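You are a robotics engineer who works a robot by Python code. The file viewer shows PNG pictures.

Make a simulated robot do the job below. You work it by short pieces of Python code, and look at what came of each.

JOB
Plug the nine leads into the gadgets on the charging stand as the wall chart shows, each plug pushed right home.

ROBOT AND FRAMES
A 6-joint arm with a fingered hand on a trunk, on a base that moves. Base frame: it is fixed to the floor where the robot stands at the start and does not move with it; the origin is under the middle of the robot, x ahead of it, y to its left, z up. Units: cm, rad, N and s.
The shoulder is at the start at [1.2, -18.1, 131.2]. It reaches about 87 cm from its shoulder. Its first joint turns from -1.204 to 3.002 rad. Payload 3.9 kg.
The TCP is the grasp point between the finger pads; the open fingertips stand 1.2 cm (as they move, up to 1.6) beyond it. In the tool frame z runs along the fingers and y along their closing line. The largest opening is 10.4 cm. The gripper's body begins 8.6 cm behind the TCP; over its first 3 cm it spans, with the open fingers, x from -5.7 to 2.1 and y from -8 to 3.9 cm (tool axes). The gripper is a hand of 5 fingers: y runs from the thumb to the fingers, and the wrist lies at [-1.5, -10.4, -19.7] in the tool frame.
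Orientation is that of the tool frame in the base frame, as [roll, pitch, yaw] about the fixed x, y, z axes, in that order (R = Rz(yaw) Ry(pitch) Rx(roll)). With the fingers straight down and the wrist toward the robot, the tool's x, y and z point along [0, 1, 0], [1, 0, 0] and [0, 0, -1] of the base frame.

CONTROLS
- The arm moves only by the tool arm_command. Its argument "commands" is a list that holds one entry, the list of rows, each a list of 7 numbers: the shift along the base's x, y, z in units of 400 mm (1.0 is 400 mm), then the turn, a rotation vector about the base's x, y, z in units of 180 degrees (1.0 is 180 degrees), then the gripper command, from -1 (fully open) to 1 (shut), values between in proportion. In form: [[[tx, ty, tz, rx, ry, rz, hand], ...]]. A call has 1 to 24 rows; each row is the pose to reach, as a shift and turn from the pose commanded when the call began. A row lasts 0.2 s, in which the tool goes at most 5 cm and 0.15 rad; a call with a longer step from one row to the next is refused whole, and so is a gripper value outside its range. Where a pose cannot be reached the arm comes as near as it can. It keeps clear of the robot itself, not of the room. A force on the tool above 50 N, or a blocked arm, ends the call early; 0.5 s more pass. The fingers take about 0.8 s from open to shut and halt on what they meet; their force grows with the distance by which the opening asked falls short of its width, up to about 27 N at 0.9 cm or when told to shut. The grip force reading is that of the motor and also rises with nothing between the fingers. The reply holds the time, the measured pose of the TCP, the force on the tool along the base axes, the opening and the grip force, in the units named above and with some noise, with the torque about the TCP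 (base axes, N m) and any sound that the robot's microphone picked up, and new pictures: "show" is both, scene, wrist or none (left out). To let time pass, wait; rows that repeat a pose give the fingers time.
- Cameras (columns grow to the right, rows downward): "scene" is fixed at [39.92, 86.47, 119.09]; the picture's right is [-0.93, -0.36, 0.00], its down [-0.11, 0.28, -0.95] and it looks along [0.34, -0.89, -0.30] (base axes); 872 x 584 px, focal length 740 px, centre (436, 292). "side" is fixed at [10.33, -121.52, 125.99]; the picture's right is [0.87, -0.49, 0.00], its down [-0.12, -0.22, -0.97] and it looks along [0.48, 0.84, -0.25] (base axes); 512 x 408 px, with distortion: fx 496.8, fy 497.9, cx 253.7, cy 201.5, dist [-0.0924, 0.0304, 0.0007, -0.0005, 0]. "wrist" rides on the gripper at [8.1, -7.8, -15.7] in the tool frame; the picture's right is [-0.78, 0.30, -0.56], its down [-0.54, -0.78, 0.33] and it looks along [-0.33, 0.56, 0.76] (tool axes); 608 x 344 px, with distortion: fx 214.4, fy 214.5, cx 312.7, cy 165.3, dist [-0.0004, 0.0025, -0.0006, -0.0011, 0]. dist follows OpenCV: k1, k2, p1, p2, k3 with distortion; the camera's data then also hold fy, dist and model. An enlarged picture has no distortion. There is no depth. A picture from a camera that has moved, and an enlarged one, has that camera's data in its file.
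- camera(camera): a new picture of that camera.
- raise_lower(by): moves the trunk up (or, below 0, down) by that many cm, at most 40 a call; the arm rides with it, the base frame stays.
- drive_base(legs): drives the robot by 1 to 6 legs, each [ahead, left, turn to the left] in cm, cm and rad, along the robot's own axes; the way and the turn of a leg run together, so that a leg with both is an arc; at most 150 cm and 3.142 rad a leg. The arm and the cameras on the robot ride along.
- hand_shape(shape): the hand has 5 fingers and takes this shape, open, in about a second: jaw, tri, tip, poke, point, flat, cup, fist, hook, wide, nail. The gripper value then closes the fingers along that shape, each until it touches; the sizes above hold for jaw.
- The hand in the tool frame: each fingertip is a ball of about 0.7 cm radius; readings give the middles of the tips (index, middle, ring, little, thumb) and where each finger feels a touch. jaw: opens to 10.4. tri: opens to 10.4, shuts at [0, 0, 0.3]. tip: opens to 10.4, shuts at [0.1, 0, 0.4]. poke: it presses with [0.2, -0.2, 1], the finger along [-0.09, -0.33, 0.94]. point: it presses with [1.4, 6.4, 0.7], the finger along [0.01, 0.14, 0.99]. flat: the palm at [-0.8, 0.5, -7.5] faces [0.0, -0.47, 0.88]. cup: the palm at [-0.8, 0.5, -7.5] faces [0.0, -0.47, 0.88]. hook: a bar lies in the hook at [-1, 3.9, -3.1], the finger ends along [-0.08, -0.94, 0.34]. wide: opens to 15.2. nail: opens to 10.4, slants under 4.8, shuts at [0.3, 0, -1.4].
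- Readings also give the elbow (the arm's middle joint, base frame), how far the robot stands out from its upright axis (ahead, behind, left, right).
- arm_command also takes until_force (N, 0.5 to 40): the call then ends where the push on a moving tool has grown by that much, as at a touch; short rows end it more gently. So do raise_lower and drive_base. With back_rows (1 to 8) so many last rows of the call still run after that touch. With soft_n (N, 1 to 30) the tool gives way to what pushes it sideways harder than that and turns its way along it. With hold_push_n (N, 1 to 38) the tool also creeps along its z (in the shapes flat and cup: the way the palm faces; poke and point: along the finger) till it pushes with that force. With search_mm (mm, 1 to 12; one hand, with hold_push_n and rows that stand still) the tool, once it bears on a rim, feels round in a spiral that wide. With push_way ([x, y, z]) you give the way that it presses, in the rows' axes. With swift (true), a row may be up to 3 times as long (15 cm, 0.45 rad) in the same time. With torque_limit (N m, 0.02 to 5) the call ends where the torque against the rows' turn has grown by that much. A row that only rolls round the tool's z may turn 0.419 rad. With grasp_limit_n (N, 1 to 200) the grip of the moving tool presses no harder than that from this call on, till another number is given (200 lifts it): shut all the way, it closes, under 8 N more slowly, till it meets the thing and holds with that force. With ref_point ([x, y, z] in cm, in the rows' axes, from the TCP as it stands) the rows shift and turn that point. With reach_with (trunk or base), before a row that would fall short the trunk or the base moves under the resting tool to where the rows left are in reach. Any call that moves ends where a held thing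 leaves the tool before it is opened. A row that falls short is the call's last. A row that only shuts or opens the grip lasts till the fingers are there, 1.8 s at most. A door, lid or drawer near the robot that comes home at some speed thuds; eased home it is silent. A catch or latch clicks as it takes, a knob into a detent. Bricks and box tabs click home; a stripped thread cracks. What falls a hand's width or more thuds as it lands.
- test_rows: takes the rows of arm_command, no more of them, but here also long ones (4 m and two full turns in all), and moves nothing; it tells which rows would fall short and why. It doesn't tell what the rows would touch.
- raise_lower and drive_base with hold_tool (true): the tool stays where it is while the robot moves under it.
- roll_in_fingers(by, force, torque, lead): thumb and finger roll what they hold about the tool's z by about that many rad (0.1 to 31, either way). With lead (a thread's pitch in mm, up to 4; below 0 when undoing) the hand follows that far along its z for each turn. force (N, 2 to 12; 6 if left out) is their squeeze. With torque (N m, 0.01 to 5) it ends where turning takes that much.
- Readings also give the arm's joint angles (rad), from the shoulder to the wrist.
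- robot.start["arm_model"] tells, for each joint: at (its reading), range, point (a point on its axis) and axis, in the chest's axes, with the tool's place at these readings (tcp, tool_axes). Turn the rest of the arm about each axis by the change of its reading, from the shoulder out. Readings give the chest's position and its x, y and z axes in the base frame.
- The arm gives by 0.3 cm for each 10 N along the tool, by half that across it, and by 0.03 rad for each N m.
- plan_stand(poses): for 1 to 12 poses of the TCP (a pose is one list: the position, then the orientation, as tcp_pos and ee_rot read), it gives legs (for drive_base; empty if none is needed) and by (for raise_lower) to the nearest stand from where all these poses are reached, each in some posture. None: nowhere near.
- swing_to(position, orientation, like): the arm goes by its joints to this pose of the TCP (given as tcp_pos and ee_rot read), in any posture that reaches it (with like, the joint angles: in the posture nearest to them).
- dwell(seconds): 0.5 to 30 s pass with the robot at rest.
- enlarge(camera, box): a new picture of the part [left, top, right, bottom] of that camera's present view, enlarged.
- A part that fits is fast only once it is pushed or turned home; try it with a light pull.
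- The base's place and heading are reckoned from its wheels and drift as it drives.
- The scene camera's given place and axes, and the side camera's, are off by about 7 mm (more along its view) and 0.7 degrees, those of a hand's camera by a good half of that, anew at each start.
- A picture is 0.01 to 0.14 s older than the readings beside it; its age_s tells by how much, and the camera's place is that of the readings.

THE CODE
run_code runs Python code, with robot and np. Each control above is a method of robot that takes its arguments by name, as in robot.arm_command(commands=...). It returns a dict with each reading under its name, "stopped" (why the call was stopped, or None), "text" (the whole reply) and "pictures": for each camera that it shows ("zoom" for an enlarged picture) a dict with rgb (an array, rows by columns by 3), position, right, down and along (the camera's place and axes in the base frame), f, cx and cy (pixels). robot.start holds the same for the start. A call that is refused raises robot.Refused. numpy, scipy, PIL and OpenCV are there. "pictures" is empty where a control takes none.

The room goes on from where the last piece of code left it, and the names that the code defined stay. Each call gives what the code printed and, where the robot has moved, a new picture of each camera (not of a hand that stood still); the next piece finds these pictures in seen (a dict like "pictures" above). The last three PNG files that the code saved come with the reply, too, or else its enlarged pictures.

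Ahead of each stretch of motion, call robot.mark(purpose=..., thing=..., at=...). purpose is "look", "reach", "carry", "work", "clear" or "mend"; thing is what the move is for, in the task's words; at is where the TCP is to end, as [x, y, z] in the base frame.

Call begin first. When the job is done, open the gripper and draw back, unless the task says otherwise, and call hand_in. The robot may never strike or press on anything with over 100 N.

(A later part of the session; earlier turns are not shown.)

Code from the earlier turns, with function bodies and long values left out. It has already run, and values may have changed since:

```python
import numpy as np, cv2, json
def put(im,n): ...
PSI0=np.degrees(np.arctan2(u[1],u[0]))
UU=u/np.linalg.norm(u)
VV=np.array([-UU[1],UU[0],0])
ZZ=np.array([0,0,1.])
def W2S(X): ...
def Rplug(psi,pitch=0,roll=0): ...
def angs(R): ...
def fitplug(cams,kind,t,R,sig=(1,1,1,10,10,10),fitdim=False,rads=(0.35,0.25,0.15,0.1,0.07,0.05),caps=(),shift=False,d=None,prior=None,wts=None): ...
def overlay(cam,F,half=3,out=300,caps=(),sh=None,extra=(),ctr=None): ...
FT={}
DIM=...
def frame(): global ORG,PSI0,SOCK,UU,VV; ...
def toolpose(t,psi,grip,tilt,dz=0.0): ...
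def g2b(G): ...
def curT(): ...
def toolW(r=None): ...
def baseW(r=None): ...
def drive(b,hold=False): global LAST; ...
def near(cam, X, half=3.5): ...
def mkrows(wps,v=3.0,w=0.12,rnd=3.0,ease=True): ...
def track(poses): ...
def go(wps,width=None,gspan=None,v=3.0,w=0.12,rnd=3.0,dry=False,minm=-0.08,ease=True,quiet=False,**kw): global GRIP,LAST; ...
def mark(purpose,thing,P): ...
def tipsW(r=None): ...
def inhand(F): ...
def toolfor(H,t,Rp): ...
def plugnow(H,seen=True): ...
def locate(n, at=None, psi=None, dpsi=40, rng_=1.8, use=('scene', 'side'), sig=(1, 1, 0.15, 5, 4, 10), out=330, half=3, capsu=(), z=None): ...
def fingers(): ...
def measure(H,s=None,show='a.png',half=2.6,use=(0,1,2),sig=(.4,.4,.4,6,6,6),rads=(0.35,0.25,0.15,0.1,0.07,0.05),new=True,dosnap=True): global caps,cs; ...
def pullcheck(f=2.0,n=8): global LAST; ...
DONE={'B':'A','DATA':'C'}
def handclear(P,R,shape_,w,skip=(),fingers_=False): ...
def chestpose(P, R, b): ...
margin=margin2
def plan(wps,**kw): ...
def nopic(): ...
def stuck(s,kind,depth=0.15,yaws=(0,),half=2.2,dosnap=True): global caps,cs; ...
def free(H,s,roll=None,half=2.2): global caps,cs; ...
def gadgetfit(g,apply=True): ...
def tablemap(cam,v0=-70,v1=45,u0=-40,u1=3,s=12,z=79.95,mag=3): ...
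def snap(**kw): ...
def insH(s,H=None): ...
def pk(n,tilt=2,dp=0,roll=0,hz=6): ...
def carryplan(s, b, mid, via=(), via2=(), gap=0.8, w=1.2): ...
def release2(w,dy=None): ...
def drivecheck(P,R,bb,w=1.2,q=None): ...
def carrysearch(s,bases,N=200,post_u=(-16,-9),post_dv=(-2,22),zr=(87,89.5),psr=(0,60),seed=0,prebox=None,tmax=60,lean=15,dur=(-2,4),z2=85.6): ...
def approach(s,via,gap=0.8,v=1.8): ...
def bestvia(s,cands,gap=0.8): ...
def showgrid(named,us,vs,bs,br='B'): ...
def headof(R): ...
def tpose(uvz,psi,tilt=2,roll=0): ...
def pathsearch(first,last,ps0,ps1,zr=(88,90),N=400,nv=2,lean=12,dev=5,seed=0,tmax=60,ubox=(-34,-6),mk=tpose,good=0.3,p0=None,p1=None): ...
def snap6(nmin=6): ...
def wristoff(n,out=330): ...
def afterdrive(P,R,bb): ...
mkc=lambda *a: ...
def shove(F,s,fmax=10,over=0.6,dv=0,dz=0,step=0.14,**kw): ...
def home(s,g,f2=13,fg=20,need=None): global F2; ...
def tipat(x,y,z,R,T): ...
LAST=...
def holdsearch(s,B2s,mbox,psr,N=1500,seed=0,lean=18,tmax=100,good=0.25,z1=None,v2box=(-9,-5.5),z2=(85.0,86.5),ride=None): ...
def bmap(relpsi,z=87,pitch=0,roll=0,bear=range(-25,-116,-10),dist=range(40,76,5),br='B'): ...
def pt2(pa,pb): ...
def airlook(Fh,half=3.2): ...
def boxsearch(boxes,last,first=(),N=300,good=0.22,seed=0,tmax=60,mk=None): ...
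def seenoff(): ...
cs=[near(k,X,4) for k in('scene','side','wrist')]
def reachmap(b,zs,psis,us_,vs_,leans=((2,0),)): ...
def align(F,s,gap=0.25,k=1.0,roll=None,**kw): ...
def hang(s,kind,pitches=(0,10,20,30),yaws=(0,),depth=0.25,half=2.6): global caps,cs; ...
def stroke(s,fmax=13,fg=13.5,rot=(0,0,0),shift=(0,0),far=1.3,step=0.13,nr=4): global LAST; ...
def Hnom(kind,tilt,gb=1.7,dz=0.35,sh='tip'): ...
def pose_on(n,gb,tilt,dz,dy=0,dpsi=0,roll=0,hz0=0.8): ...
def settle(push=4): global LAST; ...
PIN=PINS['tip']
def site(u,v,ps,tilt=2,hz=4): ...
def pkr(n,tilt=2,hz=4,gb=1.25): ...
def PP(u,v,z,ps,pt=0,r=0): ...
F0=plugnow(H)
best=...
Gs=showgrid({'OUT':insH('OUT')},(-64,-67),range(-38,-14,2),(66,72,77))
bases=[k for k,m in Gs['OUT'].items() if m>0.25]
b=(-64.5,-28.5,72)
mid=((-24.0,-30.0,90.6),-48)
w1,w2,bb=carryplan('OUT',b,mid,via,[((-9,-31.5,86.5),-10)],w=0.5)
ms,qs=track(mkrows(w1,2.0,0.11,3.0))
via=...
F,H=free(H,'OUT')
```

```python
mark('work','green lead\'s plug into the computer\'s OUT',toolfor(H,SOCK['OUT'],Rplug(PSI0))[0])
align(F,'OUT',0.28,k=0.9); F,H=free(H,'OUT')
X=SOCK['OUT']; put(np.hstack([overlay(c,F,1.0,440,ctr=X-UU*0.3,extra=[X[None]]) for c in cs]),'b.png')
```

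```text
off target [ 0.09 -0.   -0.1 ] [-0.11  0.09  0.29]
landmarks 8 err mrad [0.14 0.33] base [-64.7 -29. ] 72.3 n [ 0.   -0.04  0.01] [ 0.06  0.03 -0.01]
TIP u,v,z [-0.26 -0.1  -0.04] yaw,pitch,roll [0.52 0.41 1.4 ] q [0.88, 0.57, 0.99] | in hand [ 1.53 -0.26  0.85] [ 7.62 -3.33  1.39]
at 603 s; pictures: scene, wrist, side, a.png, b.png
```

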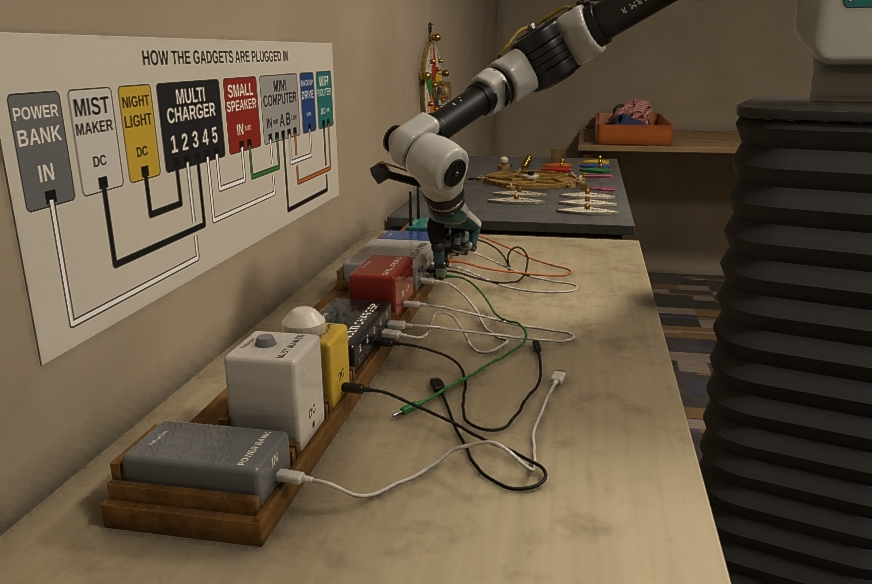

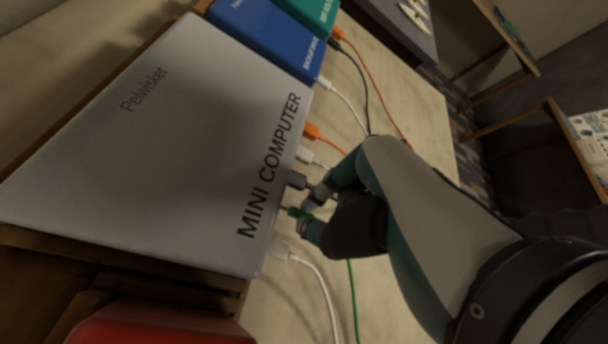

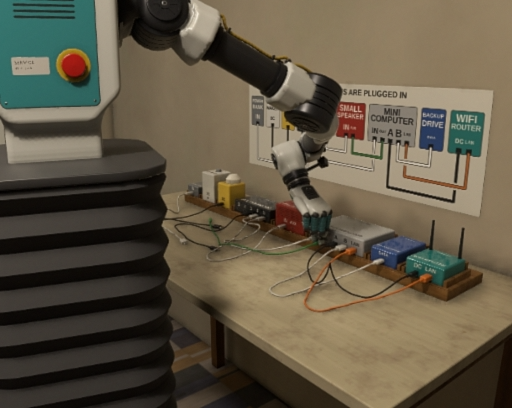

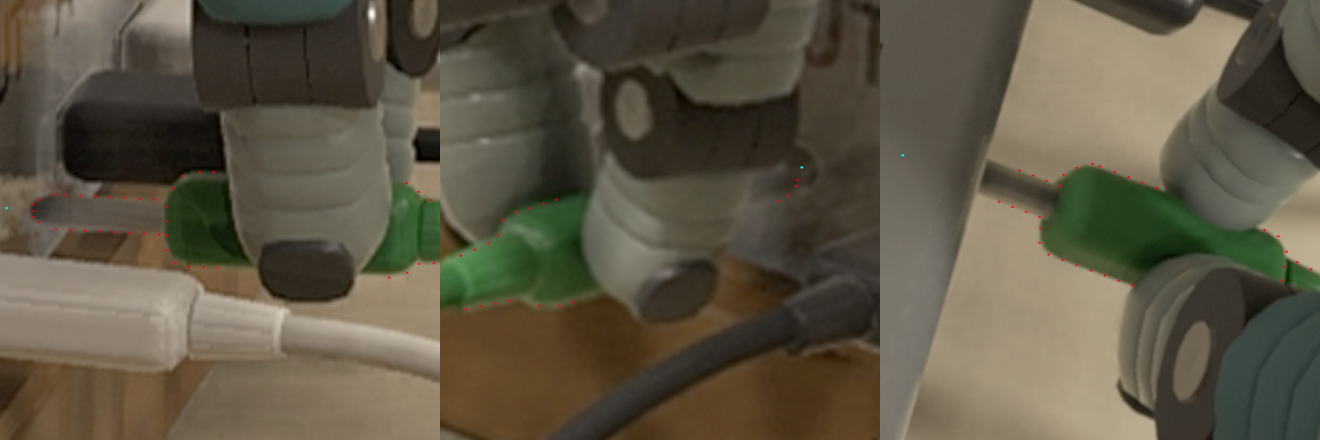

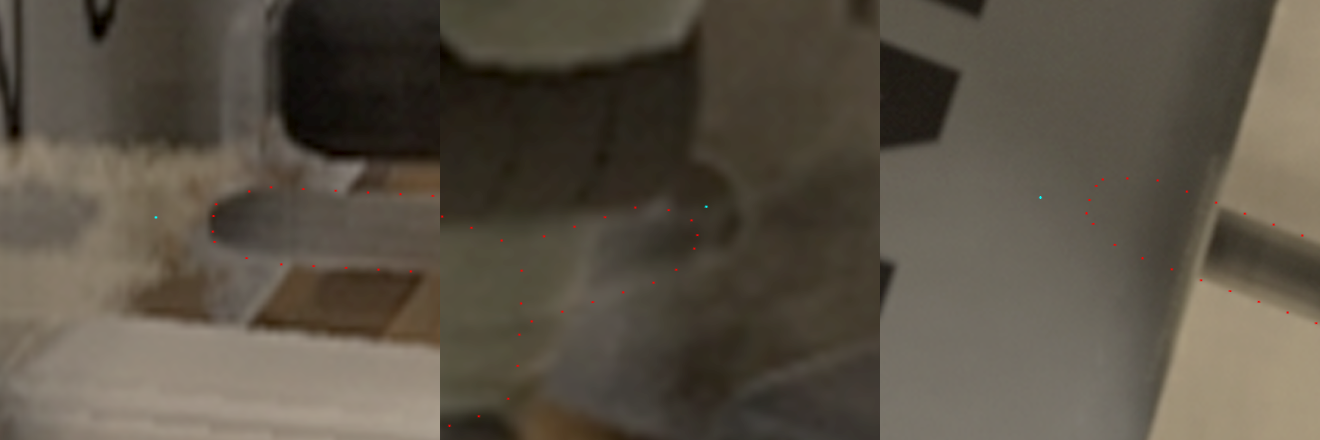

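```python
r=shove(F,'OUT',fmax=6,over=0.3,dv=0.0,step=0.16); print('snap',r,LAST['fingertips'][0],LAST['fingertips'][4])
gadgetfit('pc'); F2=stuck('OUT','J',yaws=(-4,0,4),depth=DIM['J'][3]-(0.1 if r else 0.45))
```

```text
tcp [ -2.11 -30.94  84.49] force u,v,z [-4.32 -0.65 -0.7 ] width 0.01 grip 11.1 stopped in row 13: the force on the tool changed by as much as was asked; the commanded pose now lies on the row's line, as far along as the tool got ['touch: [[0.05, 0.42, 0.52], -, -, -, [-0.1, -0.54, 0.31]]']
tool from home u,v,z [-0.61  0.1   0.06]
snap False [0.1, 0.8, 0.52] [-0.24, -1.0, 0.29]
pc shift [0.08 0.04] deg -0.09 seen [3, 6] res 1.2
landmarks 8 err mrad [0.17 0.32] base [-64.7  -28.98] 72.2 n [ 0.03 -0.03  0.01] [-0.07 -0.01 -0.01]
shoulder [-0.55  0.   -0.02] yaw,pitch,roll [ 0.53 -0.37 -0.1 ] [0.84, 0.7, 0.93] tip [ 0.85  0.01 -0.03] in hand [ 1.45 -0.21  0.9 ] tips [0.1, 0.8, 0.52] [-0.24, -1.0, 0.29]
at 606 s; pictures: scene, wrist, side, a.png
```

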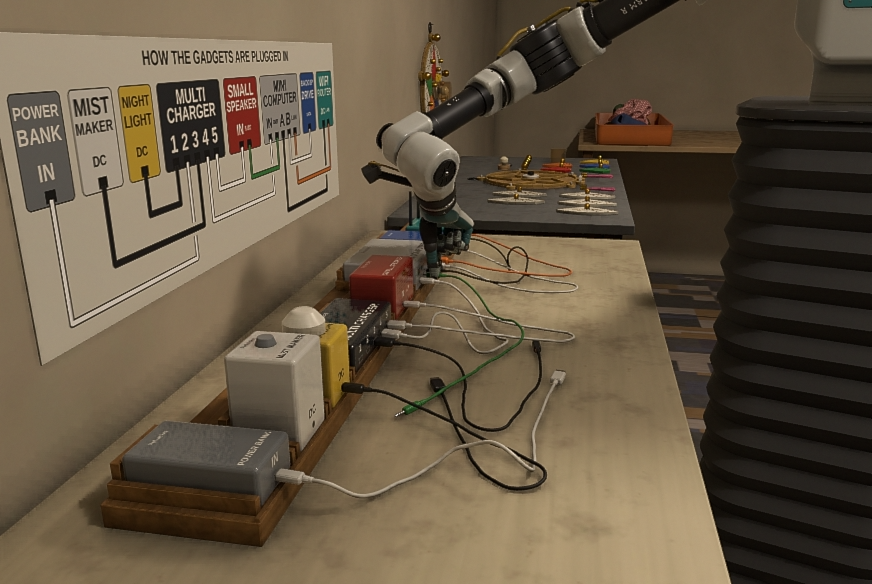

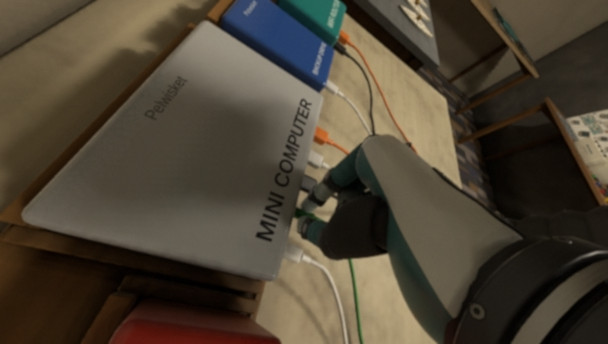

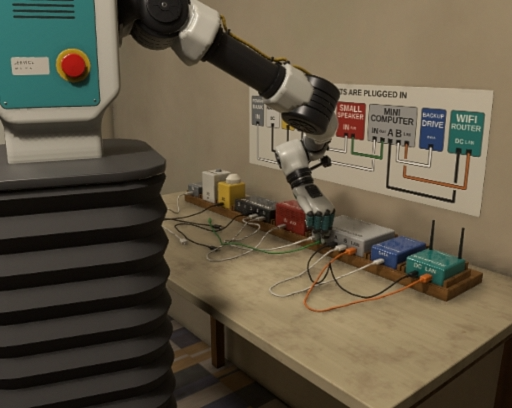

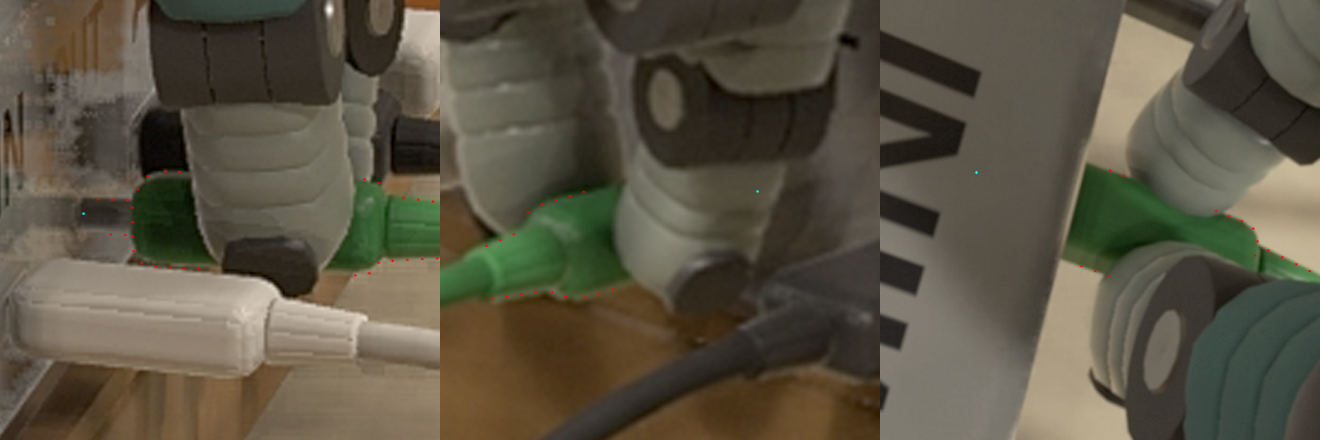

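```python
r=stroke('OUT',12,17,rot=(0,1.0,0),shift=(0,0),far=1.3); print('snap',r)
if r: pullcheck(2.0,8)
gadgetfit('pc'); F2=stuck('OUT','J',yaws=(-4,0,4),depth=DIM['J'][3]-(0.08 if r else 0.3))
```

```text
tcp [ -1.29 -30.98  84.49] force u,v,z [-13.13  -0.9    0.3 ] moment [-0.03, 0.04, -0.07] width 0.01 grip 16.4 None ['touch: [[0.11, 0.4, 0.42], -, -, -, [-0.33, -0.39, 0.36]]', 'heard: snap'] [0.1, 0.8, 0.52] [-0.38, -0.89, 0.28]
snap True
pull: came back 0.39 force u 3.3 None ['mean force: [0.1, -0.15, -0.21]']
pc shift [0.08 0.  ] deg 0.13 seen [2, 6] res 1.0
landmarks 9 err mrad [0.14 0.23] base [-64.69 -28.95] 72.3 n [-0.02  0.11 -0.15] [-0.02 -0.01 -0.03]
shoulder [-0.02 -0.03 -0.03] yaw,pitch,roll [-3.17 -0.44  6.89] [0.98, 0.82, 0.85] tip [ 1.38 -0.11 -0.04] in hand [ 1.56 -0.1   0.93] tips [0.19, 0.76, 0.48] [0.03, -1.0, 0.3]
at 611 s; pictures: scene, wrist, side, a.png
```

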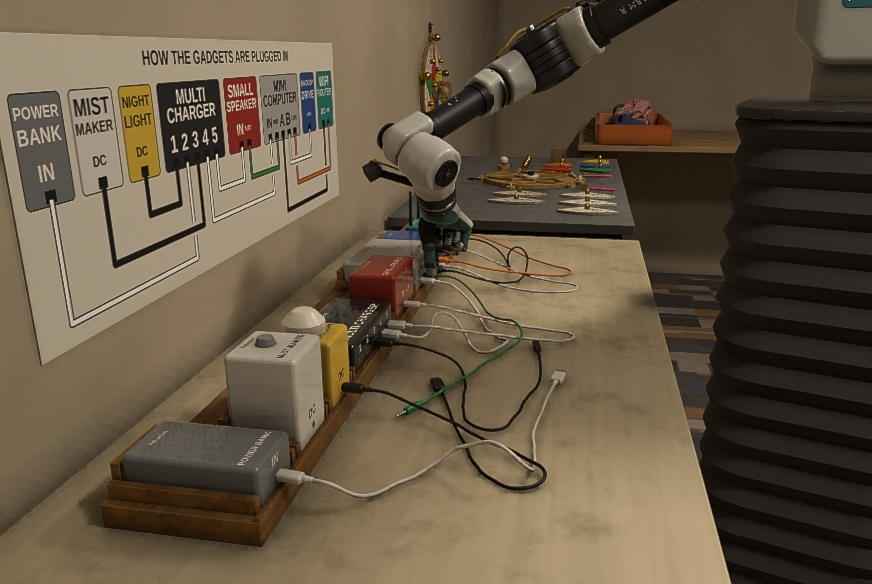

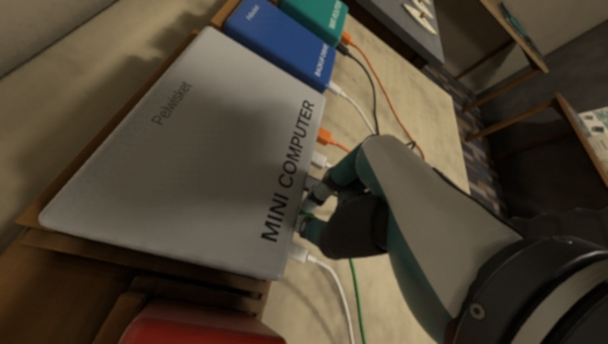

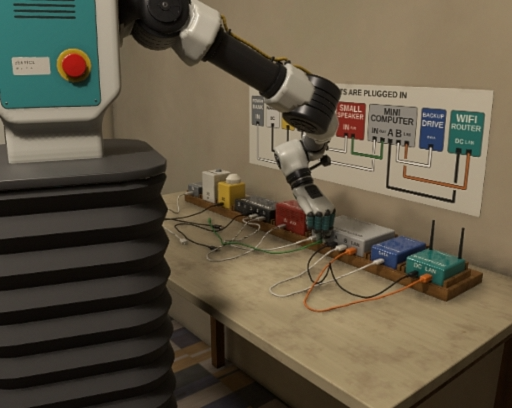

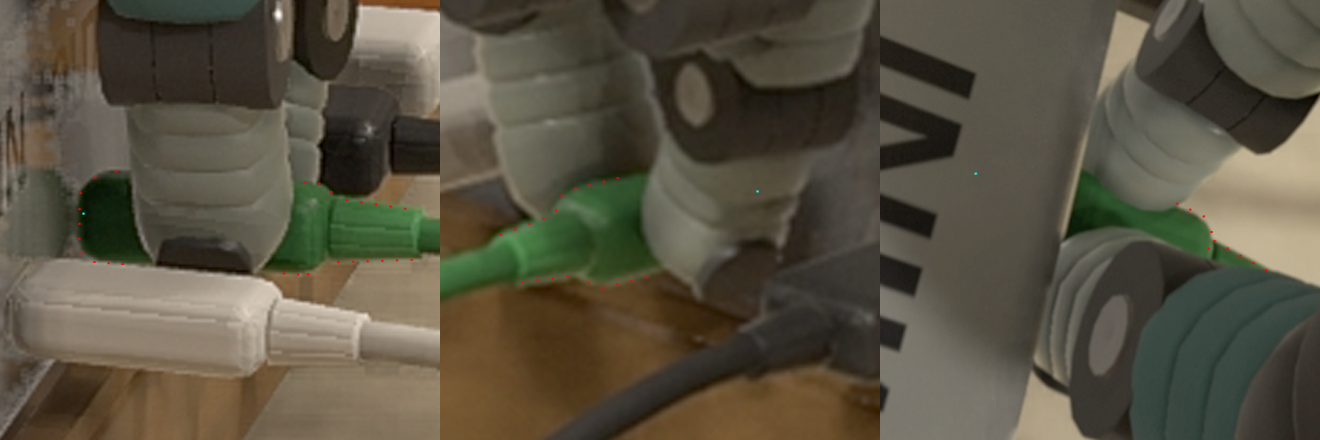

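```python
nopic()
```

```text
at 611 s; pictures: z.png
```

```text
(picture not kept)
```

```python
nopic()
```

```text
at 611 s; pictures: z.png
```

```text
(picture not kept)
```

```python
print(DIM,PIN,SOCK, DONE)
nopic()
```

```text
{'A': [2.5, 1.56, 0.82, 0.92, 1.2, 0.45], 'C': [2.5, 1.2, 0.74, 0.69, 0.84, 0.25], 'D': [2.48, 1.0, 0.93, 0.95, 0.55, 0.55], 'J': [2.5, 0.85, 0.85, 1.4, 0.35, 0.35], 'L': [2.48, 1.45, 1.15, 1.32, 1.17, 0.8]} [0.02 0.   0.35] {'bank': array([74.03, 36.98, 83.65]), 'mist': array([75.56, 27.49, 83.65]), 'light': array([76.89, 18.43, 83.65]), 'c1': array([78.45, 10.42, 83.67]), 'c2': array([78.91,  7.35, 83.68]), 'c3': array([79.38,  4.28, 83.68]), 'c4': array([79.85,  1.21, 83.68]), 'c5': array([80.32, -1.85, 83.68]), 'spIN': array([ 81.8 , -10.88,  83.67]), 'AUX': array([ 82.31, -13.96,  83.67]), 'cIN': array([ 83.99, -23.2 ,  83.67]), 'OUT': array([ 84.48, -26.27,  83.67]), 'A': array([ 84.99, -29.34,  83.67]), 'B': array([ 85.51, -32.4 ,  83.67]), 'LAN': array([ 86.03, -35.47,  83.67]), 'DATA': array([ 87.21, -43.86,  83.67]), 'rDC': array([ 88.7 , -52.9 ,  83.66]), 'rLAN': array([ 89.21, -55.98,  83.65])} {'B': 'A', 'DATA': 'C', 'c4': 'A', 'cIN': 'C', 'c3': 'A', 'A': 'A', 'rDC': 'D', 'LAN': 'L', 'rLAN': 'L', 'c5': 'A', 'spIN': 'C', 'bank': 'C', 'light': 'D'}
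at 611 s; pictures: z.png
```

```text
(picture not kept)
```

```python
im=tablemap('scene',-50,45,-36,3,14); im2=tablemap('side',-50,45,-36,3,14)
put(np.vstack([im,im2]),'a.png')
```

```text
(cam, X, half, n=900)
at 611 s; pictures: a.png
```

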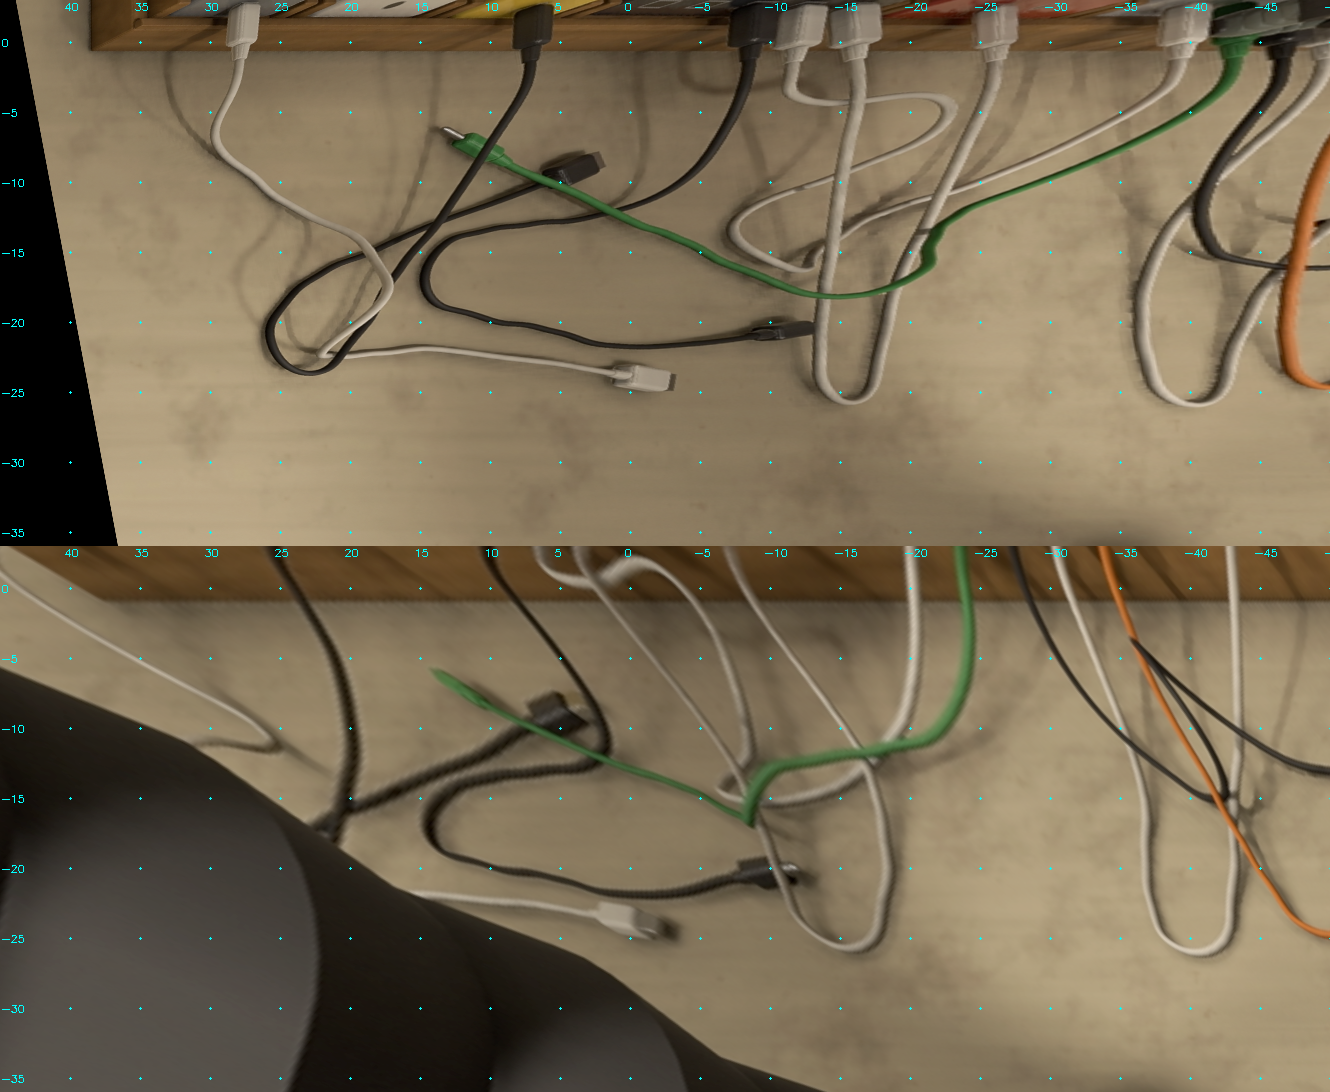

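```python
ims=locate('g1',(-7.2,11),65,dpsi=25)
ims+=locate('k2A',(-9,4.5),-65,dpsi=25)
ims2=locate('w1A',(-23.9,-1),-97,dpsi=25)
ims2+=locate('k3B',(-20.5,-10.5),-80,dpsi=25)
put(np.vstack([np.hstack(ims),np.hstack(ims2)]),'a.png')
```

```text
g1 [-6.93 12.41 80.11] [57.35 -2.47  2.08] [0.91, 0.89] 15.8
k2A [-8.8   3.54 80.13] [-66.12  -0.04  -1.39] [0.84, 0.76] 17.1
w1A [-24.2   -1.59  80.12] [-99.89  -0.19  -0.7 ] [0.96, 0.86] 15.1
k3B [-20.45 -11.59  80.16] [-80.2   -0.18  -1.64] [0.79, 0.83] 16.8
at 611 s; pictures: a.png
```

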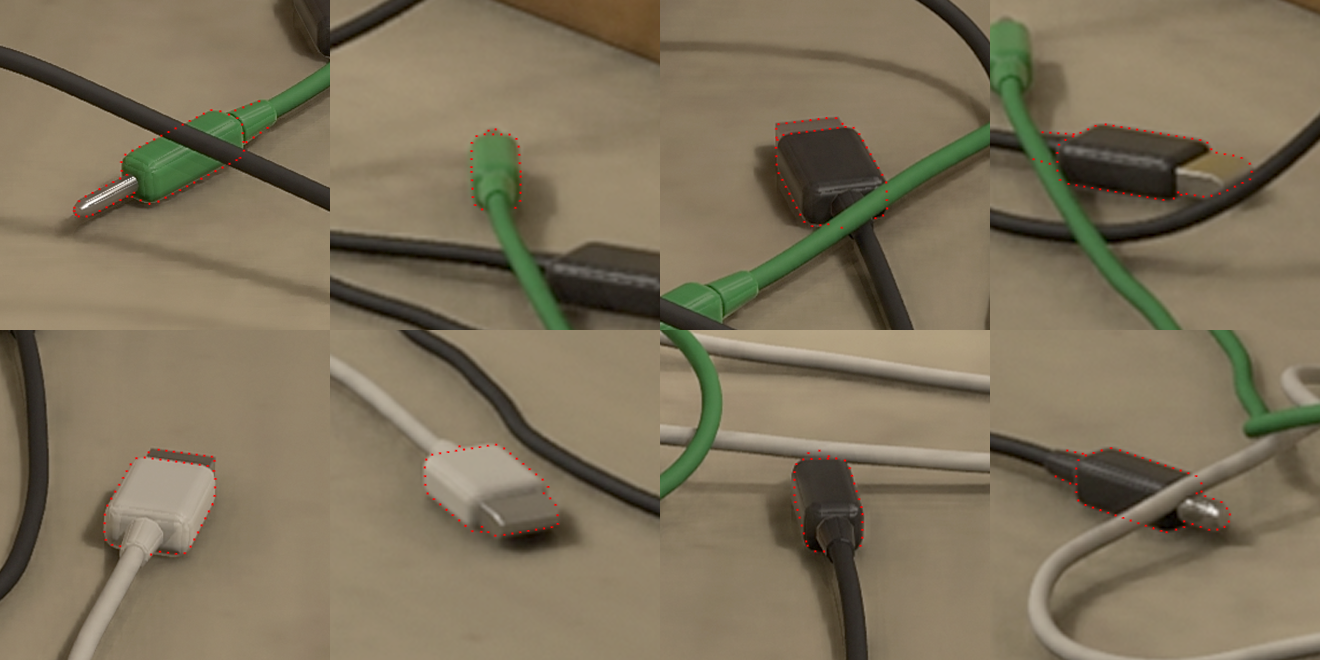

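```python
Hj=Hnom('J',6)
Gs=showgrid({'g1':pk('g1',6),'g1t2':pk('g1',2)},[-63,-66,-70,-74],list(range(4,48,4)),[52,60,69,77])
for t in (2,6):
    P,R=pk('g1',t)[1]; print(t,handclear(P,R,'tip',1.75))
for t in (2,4,6,8):
    P,R=insH('AUX',Hnom('J',t))[1]; print('AUX',t,handclear(P-UU*0.4,R,'tip',0.8))
nopic()
```

```text
v           4     8    12    16    20    24    28    32    36    40    44
-63  52 g1        .     .     .     .     .     .     .     .     .     .     .
-63  52 g1t2      .     .     .     .     .     .     .     .     .     .     .
-63  60 g1        .     .     .     .  0.00     .     .     .     .     .     .
-63  60 g1t2      .     .     .     .  0.03     .     .     .     .     .     .
-63  69 g1        .     .  0.03     .     .     .     .     .     .     .     .
-63  69 g1t2      .     .  0.06  0.04     .     .     .     .     .     .     .
-63  77 g1     0.05  0.10     .     .     .     .     .     .     .     .     .
-63  77 g1t2   0.08  0.15     .     .     .     .     .     .     .     .     .
-66  52 g1        .     .     .     .     .  0.00  0.05     .     .     .     .
-66  52 g1t2      .     .     .     .     .  0.01  0.08     .     .     .     .
-66  60 g1        .     .     .     .  0.04     .     .     .     .     .     .
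-66  60 g1t2      .     .     .     .  0.07     .     .     .     .     .     .
-66  69 g1        .  0.01  0.07     .     .     .     .     .     .     .     .
-66  69 g1t2      .  0.02  0.10     .     .     .     .     .     .     .     .
-66  77 g1     0.10  0.07     .     .     .     .     .     .     .     .     .
-66  77 g1t2   0.12  0.19     .     .     .     .     .     .     .     .     .
-70  52 g1        .     .     .     .     .  0.04  0.11     .     .     .     .
-70  52 g1t2      .     .     .     .     .  0.04  0.11  0.18     .     .     .
-70  60 g1        .     .     .  0.02  0.09     .     .     .     .     .     .
-70  60 g1t2      .     .     .  0.03  0.10  0.16     .     .     .     .     .
-70  69 g1        .  0.05  0.12     .     .     .     .     .     .     .     .
-70  69 g1t2      .  0.05  0.13     .     .     .     .     .     .     .     .
-70  77 g1     0.14     .     .     .     .     .     .     .     .     .     .
-70  77 g1t2   0.16  0.21     .     .     .     .     .     .     .     .     .
-74  52 g1        .     .     .     .     .  0.07  0.15  0.22  0.14     .     .
-74  52 g1t2      .     .     .     .     .  0.05  0.13  0.22  0.30     .     .
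-74  60 g1        .     .     .  0.05  0.13  0.19     .     .     .     .     .
-74  60 g1t2      .     .     .  0.04  0.12  0.20     .     .     .     .     .
-74  69 g1        .  0.07  0.15  0.12     .     .     .     .     .     .     .
-74  69 g1t2      .  0.07  0.16  0.24     .     .     .     .     .     .     .
-74  77 g1     0.17  0.19     .     .     .     .     .     .     .     .     .
-74  77 g1t2   0.18  0.26     .     .     .     .     .     .     .     .     .
2 (2.47, -1, [0.1, 3.0, -2.1])
6 (2.46, -1, [0.1, 3.0, -2.1])
AUX 2 (0.4, 6, [0.3, -2.5, -5.0])
AUX 4 (0.5, 24, [0.0, -1.2, 0.3])
AUX 6 (0.5, 24, [0.0, -1.2, 0.3])
AUX 8 (0.5, 24, [0.0, -1.2, 0.3])
at 611 s; pictures: z.png
```

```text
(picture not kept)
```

```python
Gs=showgrid({'g1':pk('g1',4,-5)},[-66,-70,-74,-78],list(range(-12,44,4)),[60,69,77,86,95])
Gs=showgrid({'aux':insH('AUX',Hnom('J',4))},[-63,-66,-70],list(range(-32,8,4)),[60,69,77,86])
nopic()
```

```text
v         -12    -8    -4     0     4     8    12    16    20    24    28    32    36    40
-66  60 g1     0.05     .     .     .     .     .     .     .  0.07     .     .     .     .     .
-66  69 g1        .     .     .     .     .  0.02  0.10  0.03     .     .     .     .     .     .
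-66  77 g1        .     .     .  0.03  0.12  0.19     .     .     .     .     .     .     .     .
-66  86 g1        .  0.09  0.18  0.26     .     .     .     .     .     .     .     .     .     .
-66  95 g1     0.25  0.28     .     .     .     .     .     .     .     .     .     .     .     .
-70  60 g1     0.02     .     .     .     .     .     .  0.02  0.10  0.17     .     .     .     .
-70  69 g1        .     .     .     .     .  0.05  0.13  0.14     .     .     .     .     .     .
-70  77 g1        .     .     .  0.06  0.15  0.24     .     .     .     .     .     .     .     .
-70  86 g1        .  0.11  0.21  0.27     .     .     .     .     .     .     .     .     .     .
-70  95 g1     0.28  0.26     .     .     .     .     .     .     .     .     .     .     .     .
-74  60 g1     0.02     .     .     .     .     .     .  0.03  0.12  0.20     .     .     .     .
-74  69 g1        .     .     .     .     .  0.06  0.15  0.23     .     .     .     .     .     .
-74  77 g1        .     .     .  0.07  0.17  0.26     .     .     .     .     .     .     .     .
-74  86 g1        .  0.11  0.23  0.33     .     .     .     .     .     .     .     .     .     .
-74  95 g1     0.28  0.37     .     .     .     .     .     .     .     .     .     .     .     .
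-78  60 g1        .     .     .     .     .     .     .  0.02  0.11  0.20  0.29  0.24     .     .
-78  69 g1        .     .     .     .     .  0.05  0.15  0.24  0.24     .     .     .     .     .
-78  77 g1        .     .     .  0.06  0.17  0.27  0.15     .     .     .     .     .     .     .
-78  86 g1        .  0.09  0.22  0.33     .     .     .     .     .     .     .     .     .     .
-78  95 g1     0.25  0.39  0.04     .     .     .     .     .     .     .     .     .     .     .
v         -32   -28   -24   -20   -16   -12    -8    -4     0     4
-63  60 aux       .     .     .     .  0.01  0.14  0.26  0.39  0.40     .
-63  69 aux       .     .  0.04  0.13  0.24  0.38  0.21     .     .     .
-63  77 aux    0.04  0.10  0.21  0.34  0.24     .     .     .     .     .
-63  86 aux    0.22  0.34  0.18     .     .     .     .     .     .     .
-66  60 aux       .     .     .     .     .  0.07  0.20  0.32  0.44  0.32
-66  69 aux       .     .  0.01  0.15  0.25  0.39  0.43     .     .     .
-66  77 aux    0.01  0.14  0.22  0.35  0.42     .     .     .     .     .
-66  86 aux    0.23  0.35  0.36     .     .     .     .     .     .     .
-70  60 aux       .     .     .     .     .     .  0.07  0.19  0.30  0.41
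-70  69 aux       .     .     .  0.03  0.17  0.31  0.44  0.42  0.13     .
-70  77 aux       .  0.03  0.19  0.35  0.46  0.34     .     .     .     .
-70  86 aux    0.15  0.28  0.37  0.26     .     .     .     .     .     .
at 611 s; pictures: z.png
```

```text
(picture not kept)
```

```python
mark('clear','green lead in computer OUT',toolW()[0]+ZZ*5-UU*2)
release2(1.55); DONE['OUT']='J'
bb=g2b((-70.5,-1.5,86))[0]
Fg=FT['g1']; psg=angs(Fg['R'])[0]
P0_,R0_=toolW()
for dz,du,dps in((8.5,-2,-15),(8.5,-3,-5),(9.5,-2,-5),(9.5,-4,-15)):
    Ph,Rh=toolpose(Fg['t']+UU*du,psg+dps,1,4,dz); tgt=chestpose(Ph,Rh,bb)
    print(dz,du,dps,W2S(tgt[0])); wps=[(P0_+ZZ*4.5-UU*0.5,R0_),tgt]; plan(wps,w=1.6); drivecheck(*tgt,bb,1.75)
nopic()
```

```text
tcp [ -1.7  -30.94  84.44] force u,v,z [-0.29 -0.67 -0.3 ] width 1.68 grip 0.0 None []
tips [-0.04, 1.52, 0.45] [0.0, -1.61, 0.32]
8.5 -2 -15 [ -3.11 -30.89  88.96]
   rows 10 margin 0.11 at 9 arm clear 11.3 hand clear (0.43, 17, [0.0, -1.6, 0.3]) at 0 end q [-0.8   1.56  1.55 -2.1   1.25 -0.51]
   drive clear (2.29, 7, [-3.1, -30.9, 89.0]) | mid [-6.2, -9.8, 89.0] end [-10.2, 11.2, 89.0]
8.5 -3 -5 [ -3.92 -30.91  88.96]
   rows 11 margin -9.0 at 8 arm clear 11.4 hand clear (0.46, 19, [0.0, 1.5, 0.4]) at 0 end q [-0.98  1.72  1.64 -2.1   1.07 -0.43]
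   drive clear (2.76, 7, [-3.9, -30.9, 89.0]) | mid [-7.0, -9.9, 89.0] end [-11.0, 11.0, 89.0]
9.5 -2 -5 [ -2.94 -31.15  89.96]
   rows 11 margin -9.0 at 7 arm clear 11.4 hand clear (0.46, 19, [0.0, 1.5, 0.4]) at 0 end q [-0.83  1.63  1.65 -2.13  1.19 -0.54]
   drive clear (2.42, 6, [-4.1, -22.3, 90.0]) | mid [-6.0, -10.0, 90.0] end [-10.0, 11.0, 90.0]
9.5 -4 -15 [ -5.06 -30.42  89.96]
   rows 10 margin -9.0 at 8 arm clear 11.3 hand clear (0.43, 17, [0.0, -1.6, 0.3]) at 0 end q [-0.6   1.38  1.65 -2.25  1.48 -0.54]
   drive clear (4.44, 7, [-5.1, -30.4, 90.0]) | mid [-8.2, -9.5, 90.0] end [-12.2, 11.2, 90.0]
at 612 s; pictures: scene, wrist, side, z.png
```

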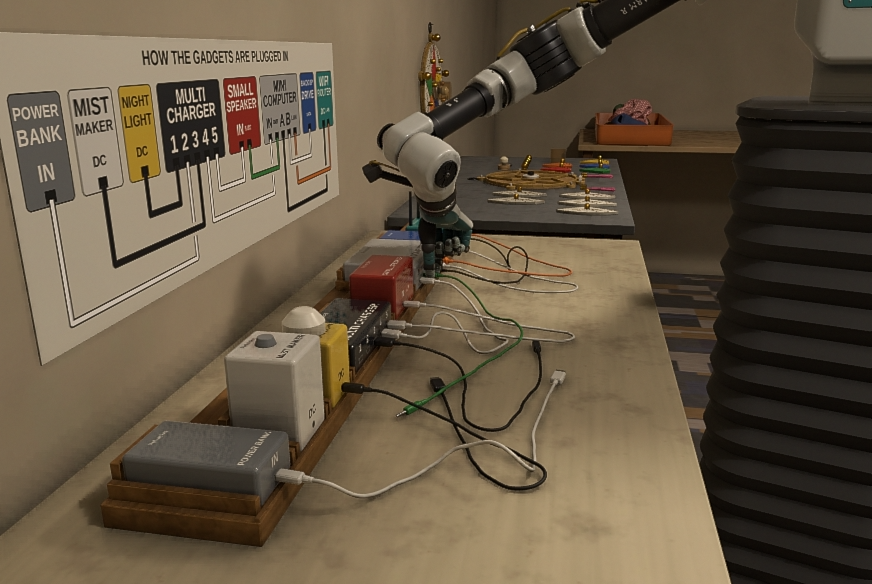

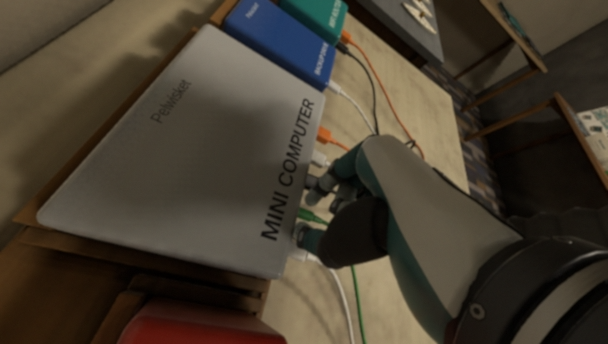

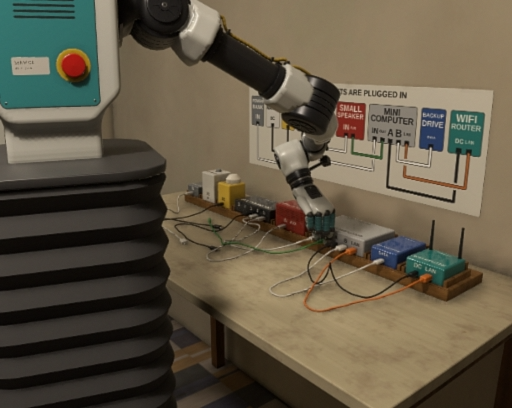

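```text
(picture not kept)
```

```python
def hoversearch(n,b,tilt=4,dpf=0,dzs=(8.5,),dus=(-3,-1.5,0),dvs=(-4,0,4),dpss=(-30,-20,-10,0),w=1.75,rise=4.5,back=0.5,top=6):
    bb=g2b(b)[0] if b is not None else baseW(); F_=FT[n]; ps=angs(F_['R'])[0]; P0_,R0_=toolW(); out=[]; fin=[chestpose(*x,bb) for x in pk(n,tilt,dpf,hz=3)]
    for dz in dzs:
      for du in dus:
        for dv in dvs:
          for dps in dpss:
            tgt=chestpose(*toolpose(F_['t']+UU*du+VV*dv,ps+dps,1,tilt,dz),bb); wps=([(P0_+ZZ*rise-UU*back,R0_)] if rise else [])+[tgt]
            ms,qs=track(mkrows(wps+fin,2.5,0.15,2.5,False)); out.append((min(ms[1:].min(),0.27)-0.002*abs(dps-dpf)-0.005*(abs(du)+abs(dv)),ms[1:].min(),dz,du,dv,dps,wps))
    out.sort(key=lambda r:-r[0])
    for r in out[:top]:
        print(round(r[1],2),r[2:6],W2S(r[6][-1][0]),end=' '); drivecheck(*r[6][-1],bb,w)
    return out,bb
out,bb=hoversearch('g1',(-70.5,-1.5,86),4,-5)
print(LAST['joint angles'],margin(np.array([LAST['joint angles']])))
nopic()
```

```text
0.29 (8.5, 0, 0, -20) [ -1.24 -31.23  88.96]    drive clear (1.02, 6, [-2.7, -20.6, 89.0]) | mid [-4.3, -9.9, 89.0] end [-8.3, 11.4, 89.0]
0.29 (8.5, 0, 4, -10) [ -0.14 -27.61  88.96]    drive clear (-0.51, 6, [-1.2, -20.5, 89.0]) | mid [-3.7, -6.2, 89.0] end [-8.1, 15.1, 89.0]
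0.29 (8.5, 0, 4, 0) [  0.05 -27.85  88.96]    drive clear (-0.68, 6, [-1.0, -20.7, 89.0]) | mid [-3.5, -6.4, 89.0] end [-7.9, 14.9, 89.0]
0.29 (8.5, -1.5, 0, -20) [ -2.69 -30.88  88.96]    drive clear (2.06, 7, [-2.7, -30.9, 89.0]) | mid [-5.8, -9.7, 89.0] end [-9.8, 11.4, 89.0]
0.29 (8.5, -1.5, 4, -10) [ -1.6  -27.26  88.96]    drive clear (0.67, 6, [-2.4, -21.9, 89.0]) | mid [-5.2, -6.0, 89.0] end [-9.6, 15.1, 89.0]
0.29 (8.5, -1.5, 4, 0) [ -1.41 -27.49  88.96]    drive clear (0.28, 6, [-2.2, -22.2, 89.0]) | mid [-4.9, -6.2, 89.0] end [-9.4, 14.9, 89.0]
[-0.213, 1.082, 0.0, 1.15, -2.334, 1.686, -0.494] [0.31]
at 612 s; pictures: z.png
```

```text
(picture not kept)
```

```python
wps=out[3][6]; wps=[(P0_+ZZ*2.6-UU*0.2,R0_),(wps[1][0]+ZZ*0.3,wps[1][1])]
m,ac,hc=plan(wps,w=1.6,rnd=1.2)
assert m>0.15 and hc>0.3
mark('reach','free plug of the green lead',pk('g1',4,-5)[1][0])
go(wps,v=1.6,rnd=1.2,quiet=True); assert not LAST['stopped']
drive(bb); snap()
ims=locate('g1',dpsi=10,rng_=0.8); Fw,im=wristoff('g1'); print('seenoff',W2S(seenoff())-W2S(np.zeros(3)))
put(np.hstack(ims+[im]),'a.png')
```

```text
rows 8 margin 0.24 at 7 arm clear 11.4 hand clear (0.45, 19, [0.0, 1.5, 0.4]) at 0 end q [-0.7   1.49  1.51 -2.11  1.34 -0.54]
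   off target [-0.09  0.1   0.01] [-0.42 -0.17  0.15]
{'clock': 616.9, 'stopped': None, 'tcp_pos': [69.27, 12.67, 89.63], 'ft_force': [0.5, 0.8, 0.2], 'moment': [-0.04, -0.01, -0.01], 'gripper_width': 1.69, 'finger_force': 0.1, 'joint angles': [-0.709, 1.497, 0.0, 1.531, -2.11, 1.354, -0.515]} tips [-0.04, 1.52, 0.45] [0.0, -1.61, 0.32]
base [-70.09  -1.81] 86.3
landmarks 26 err mrad [0.49 2.9 ] base [-70.18  -1.56] 86.6 n [ 0.01 -0.01 -0.02] [-0.05 -0.03 -0.  ]
g1 [-6.93 12.41 80.11] [57.55 -2.14  1.89] [0.9, 0.82] 17.8
  wrist sees g1 off [-0.06 -0.08 -0.  ] -0.2 [0.8]
seenoff [0.02 0.04 0.1 ]
at 617 s; pictures: scene, wrist, side, a.png
```

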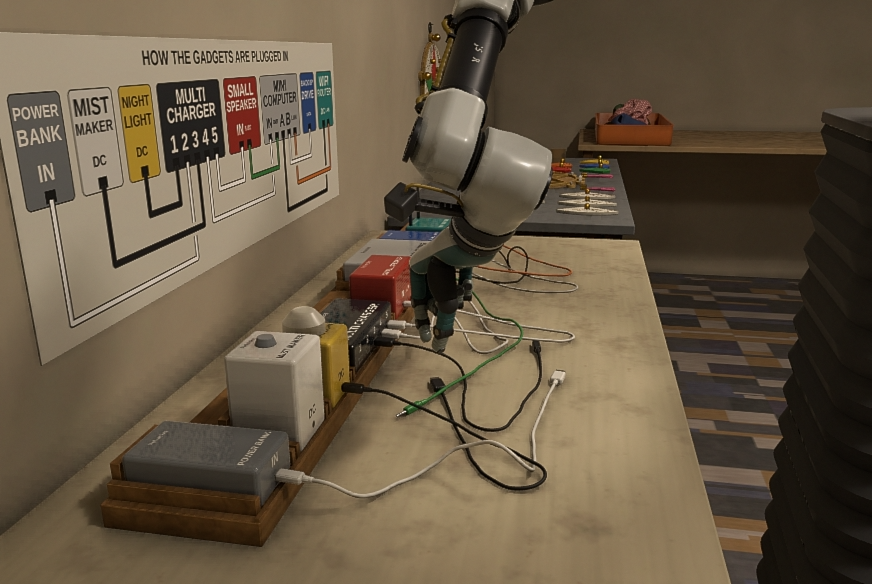

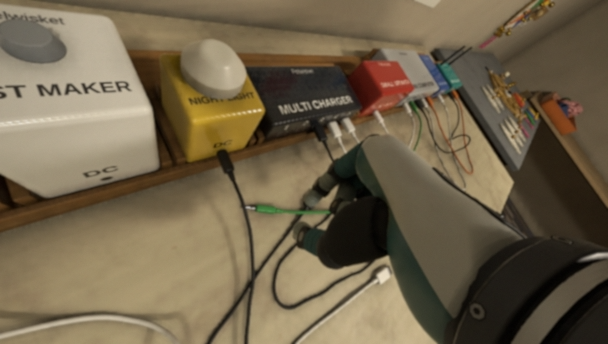

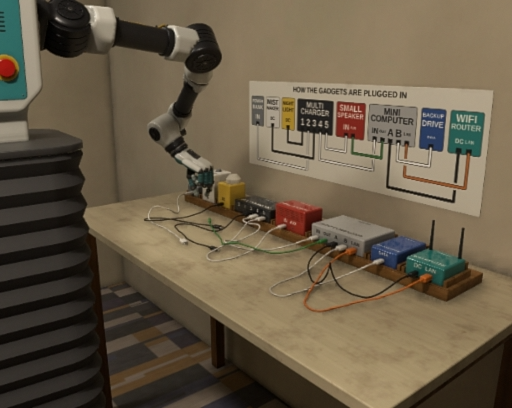

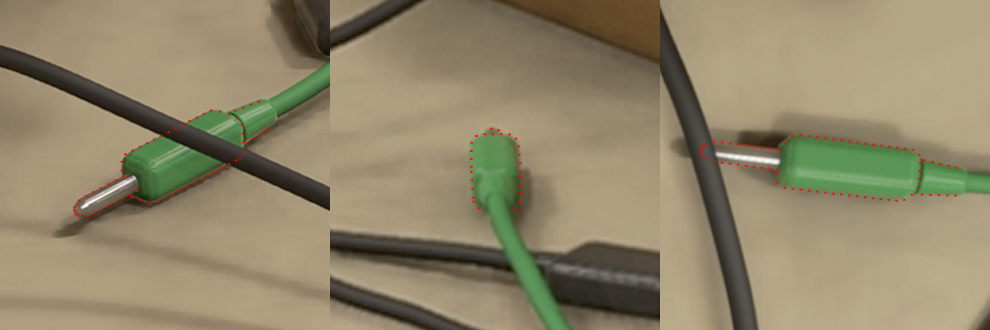

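```python
FT['g1']['t']=FT['g1']['t']+(Fw['t']-FT['g1']['t'])*0.5
w=[pose_on('g1',1.7,4,3.0,0.05,-4,-1),pose_on('g1',1.7,4,0.15,0.05,-3,-1)]
m,ac,hc=plan(w,w=1.75,rnd=1.0); assert m>0.1
go(w,v=1.3,w=0.1,rnd=1.0,quiet=True,width=1.75); assert not LAST['stopped']
snap(verbose=False); SOFF_=seenoff(); settle(4)
snap(verbose=False)
X=FT['g1']['t']-FT['g1']['R'][:,0]*1.2; caps=fingers()
put(np.hstack([overlay(near(k,X,3.5),FT['g1'],2.6,440,caps=caps) for k in('scene','side','wrist')]),'a.png')
T=tipsW()[[0,4]]+seenoff(); print((T-FT['g1']['t'])@FT['g1']['R'])
```

```text
rows 7 margin 0.27 at 6 arm clear 13.0 hand clear (2.57, -1, [0.1, 3.0, -2.1]) at 6 end q [-0.5   1.12  1.37 -2.59  1.26 -0.9 ]
   off target [ 0.09 -0.05 -0.01] [-0.11 -0.01  0.19]
landmarks 20 err mrad [0.29 2.48] base [-70.16  -1.6 ] 86.6 n [ 0.07 -0.01 -0.04] [ 0.04 -0.15  0.06]
   press [0.4, -0.6, 4.6] tips over table [0.92 0.84] touch [None, None, None, None, [0.31, -2.01, 1.2]] width 1.85
landmarks 20 err mrad [0.29 2.33] base [-70.19  -1.62] 86.6 n [ 0.09  0.06 -0.07] [ 0.03 -0.1   0.06]
[[-1.91 -1.76  0.44]
 [-1.69  1.63  0.26]]
at 620 s; pictures: scene, wrist, side, a.png
```

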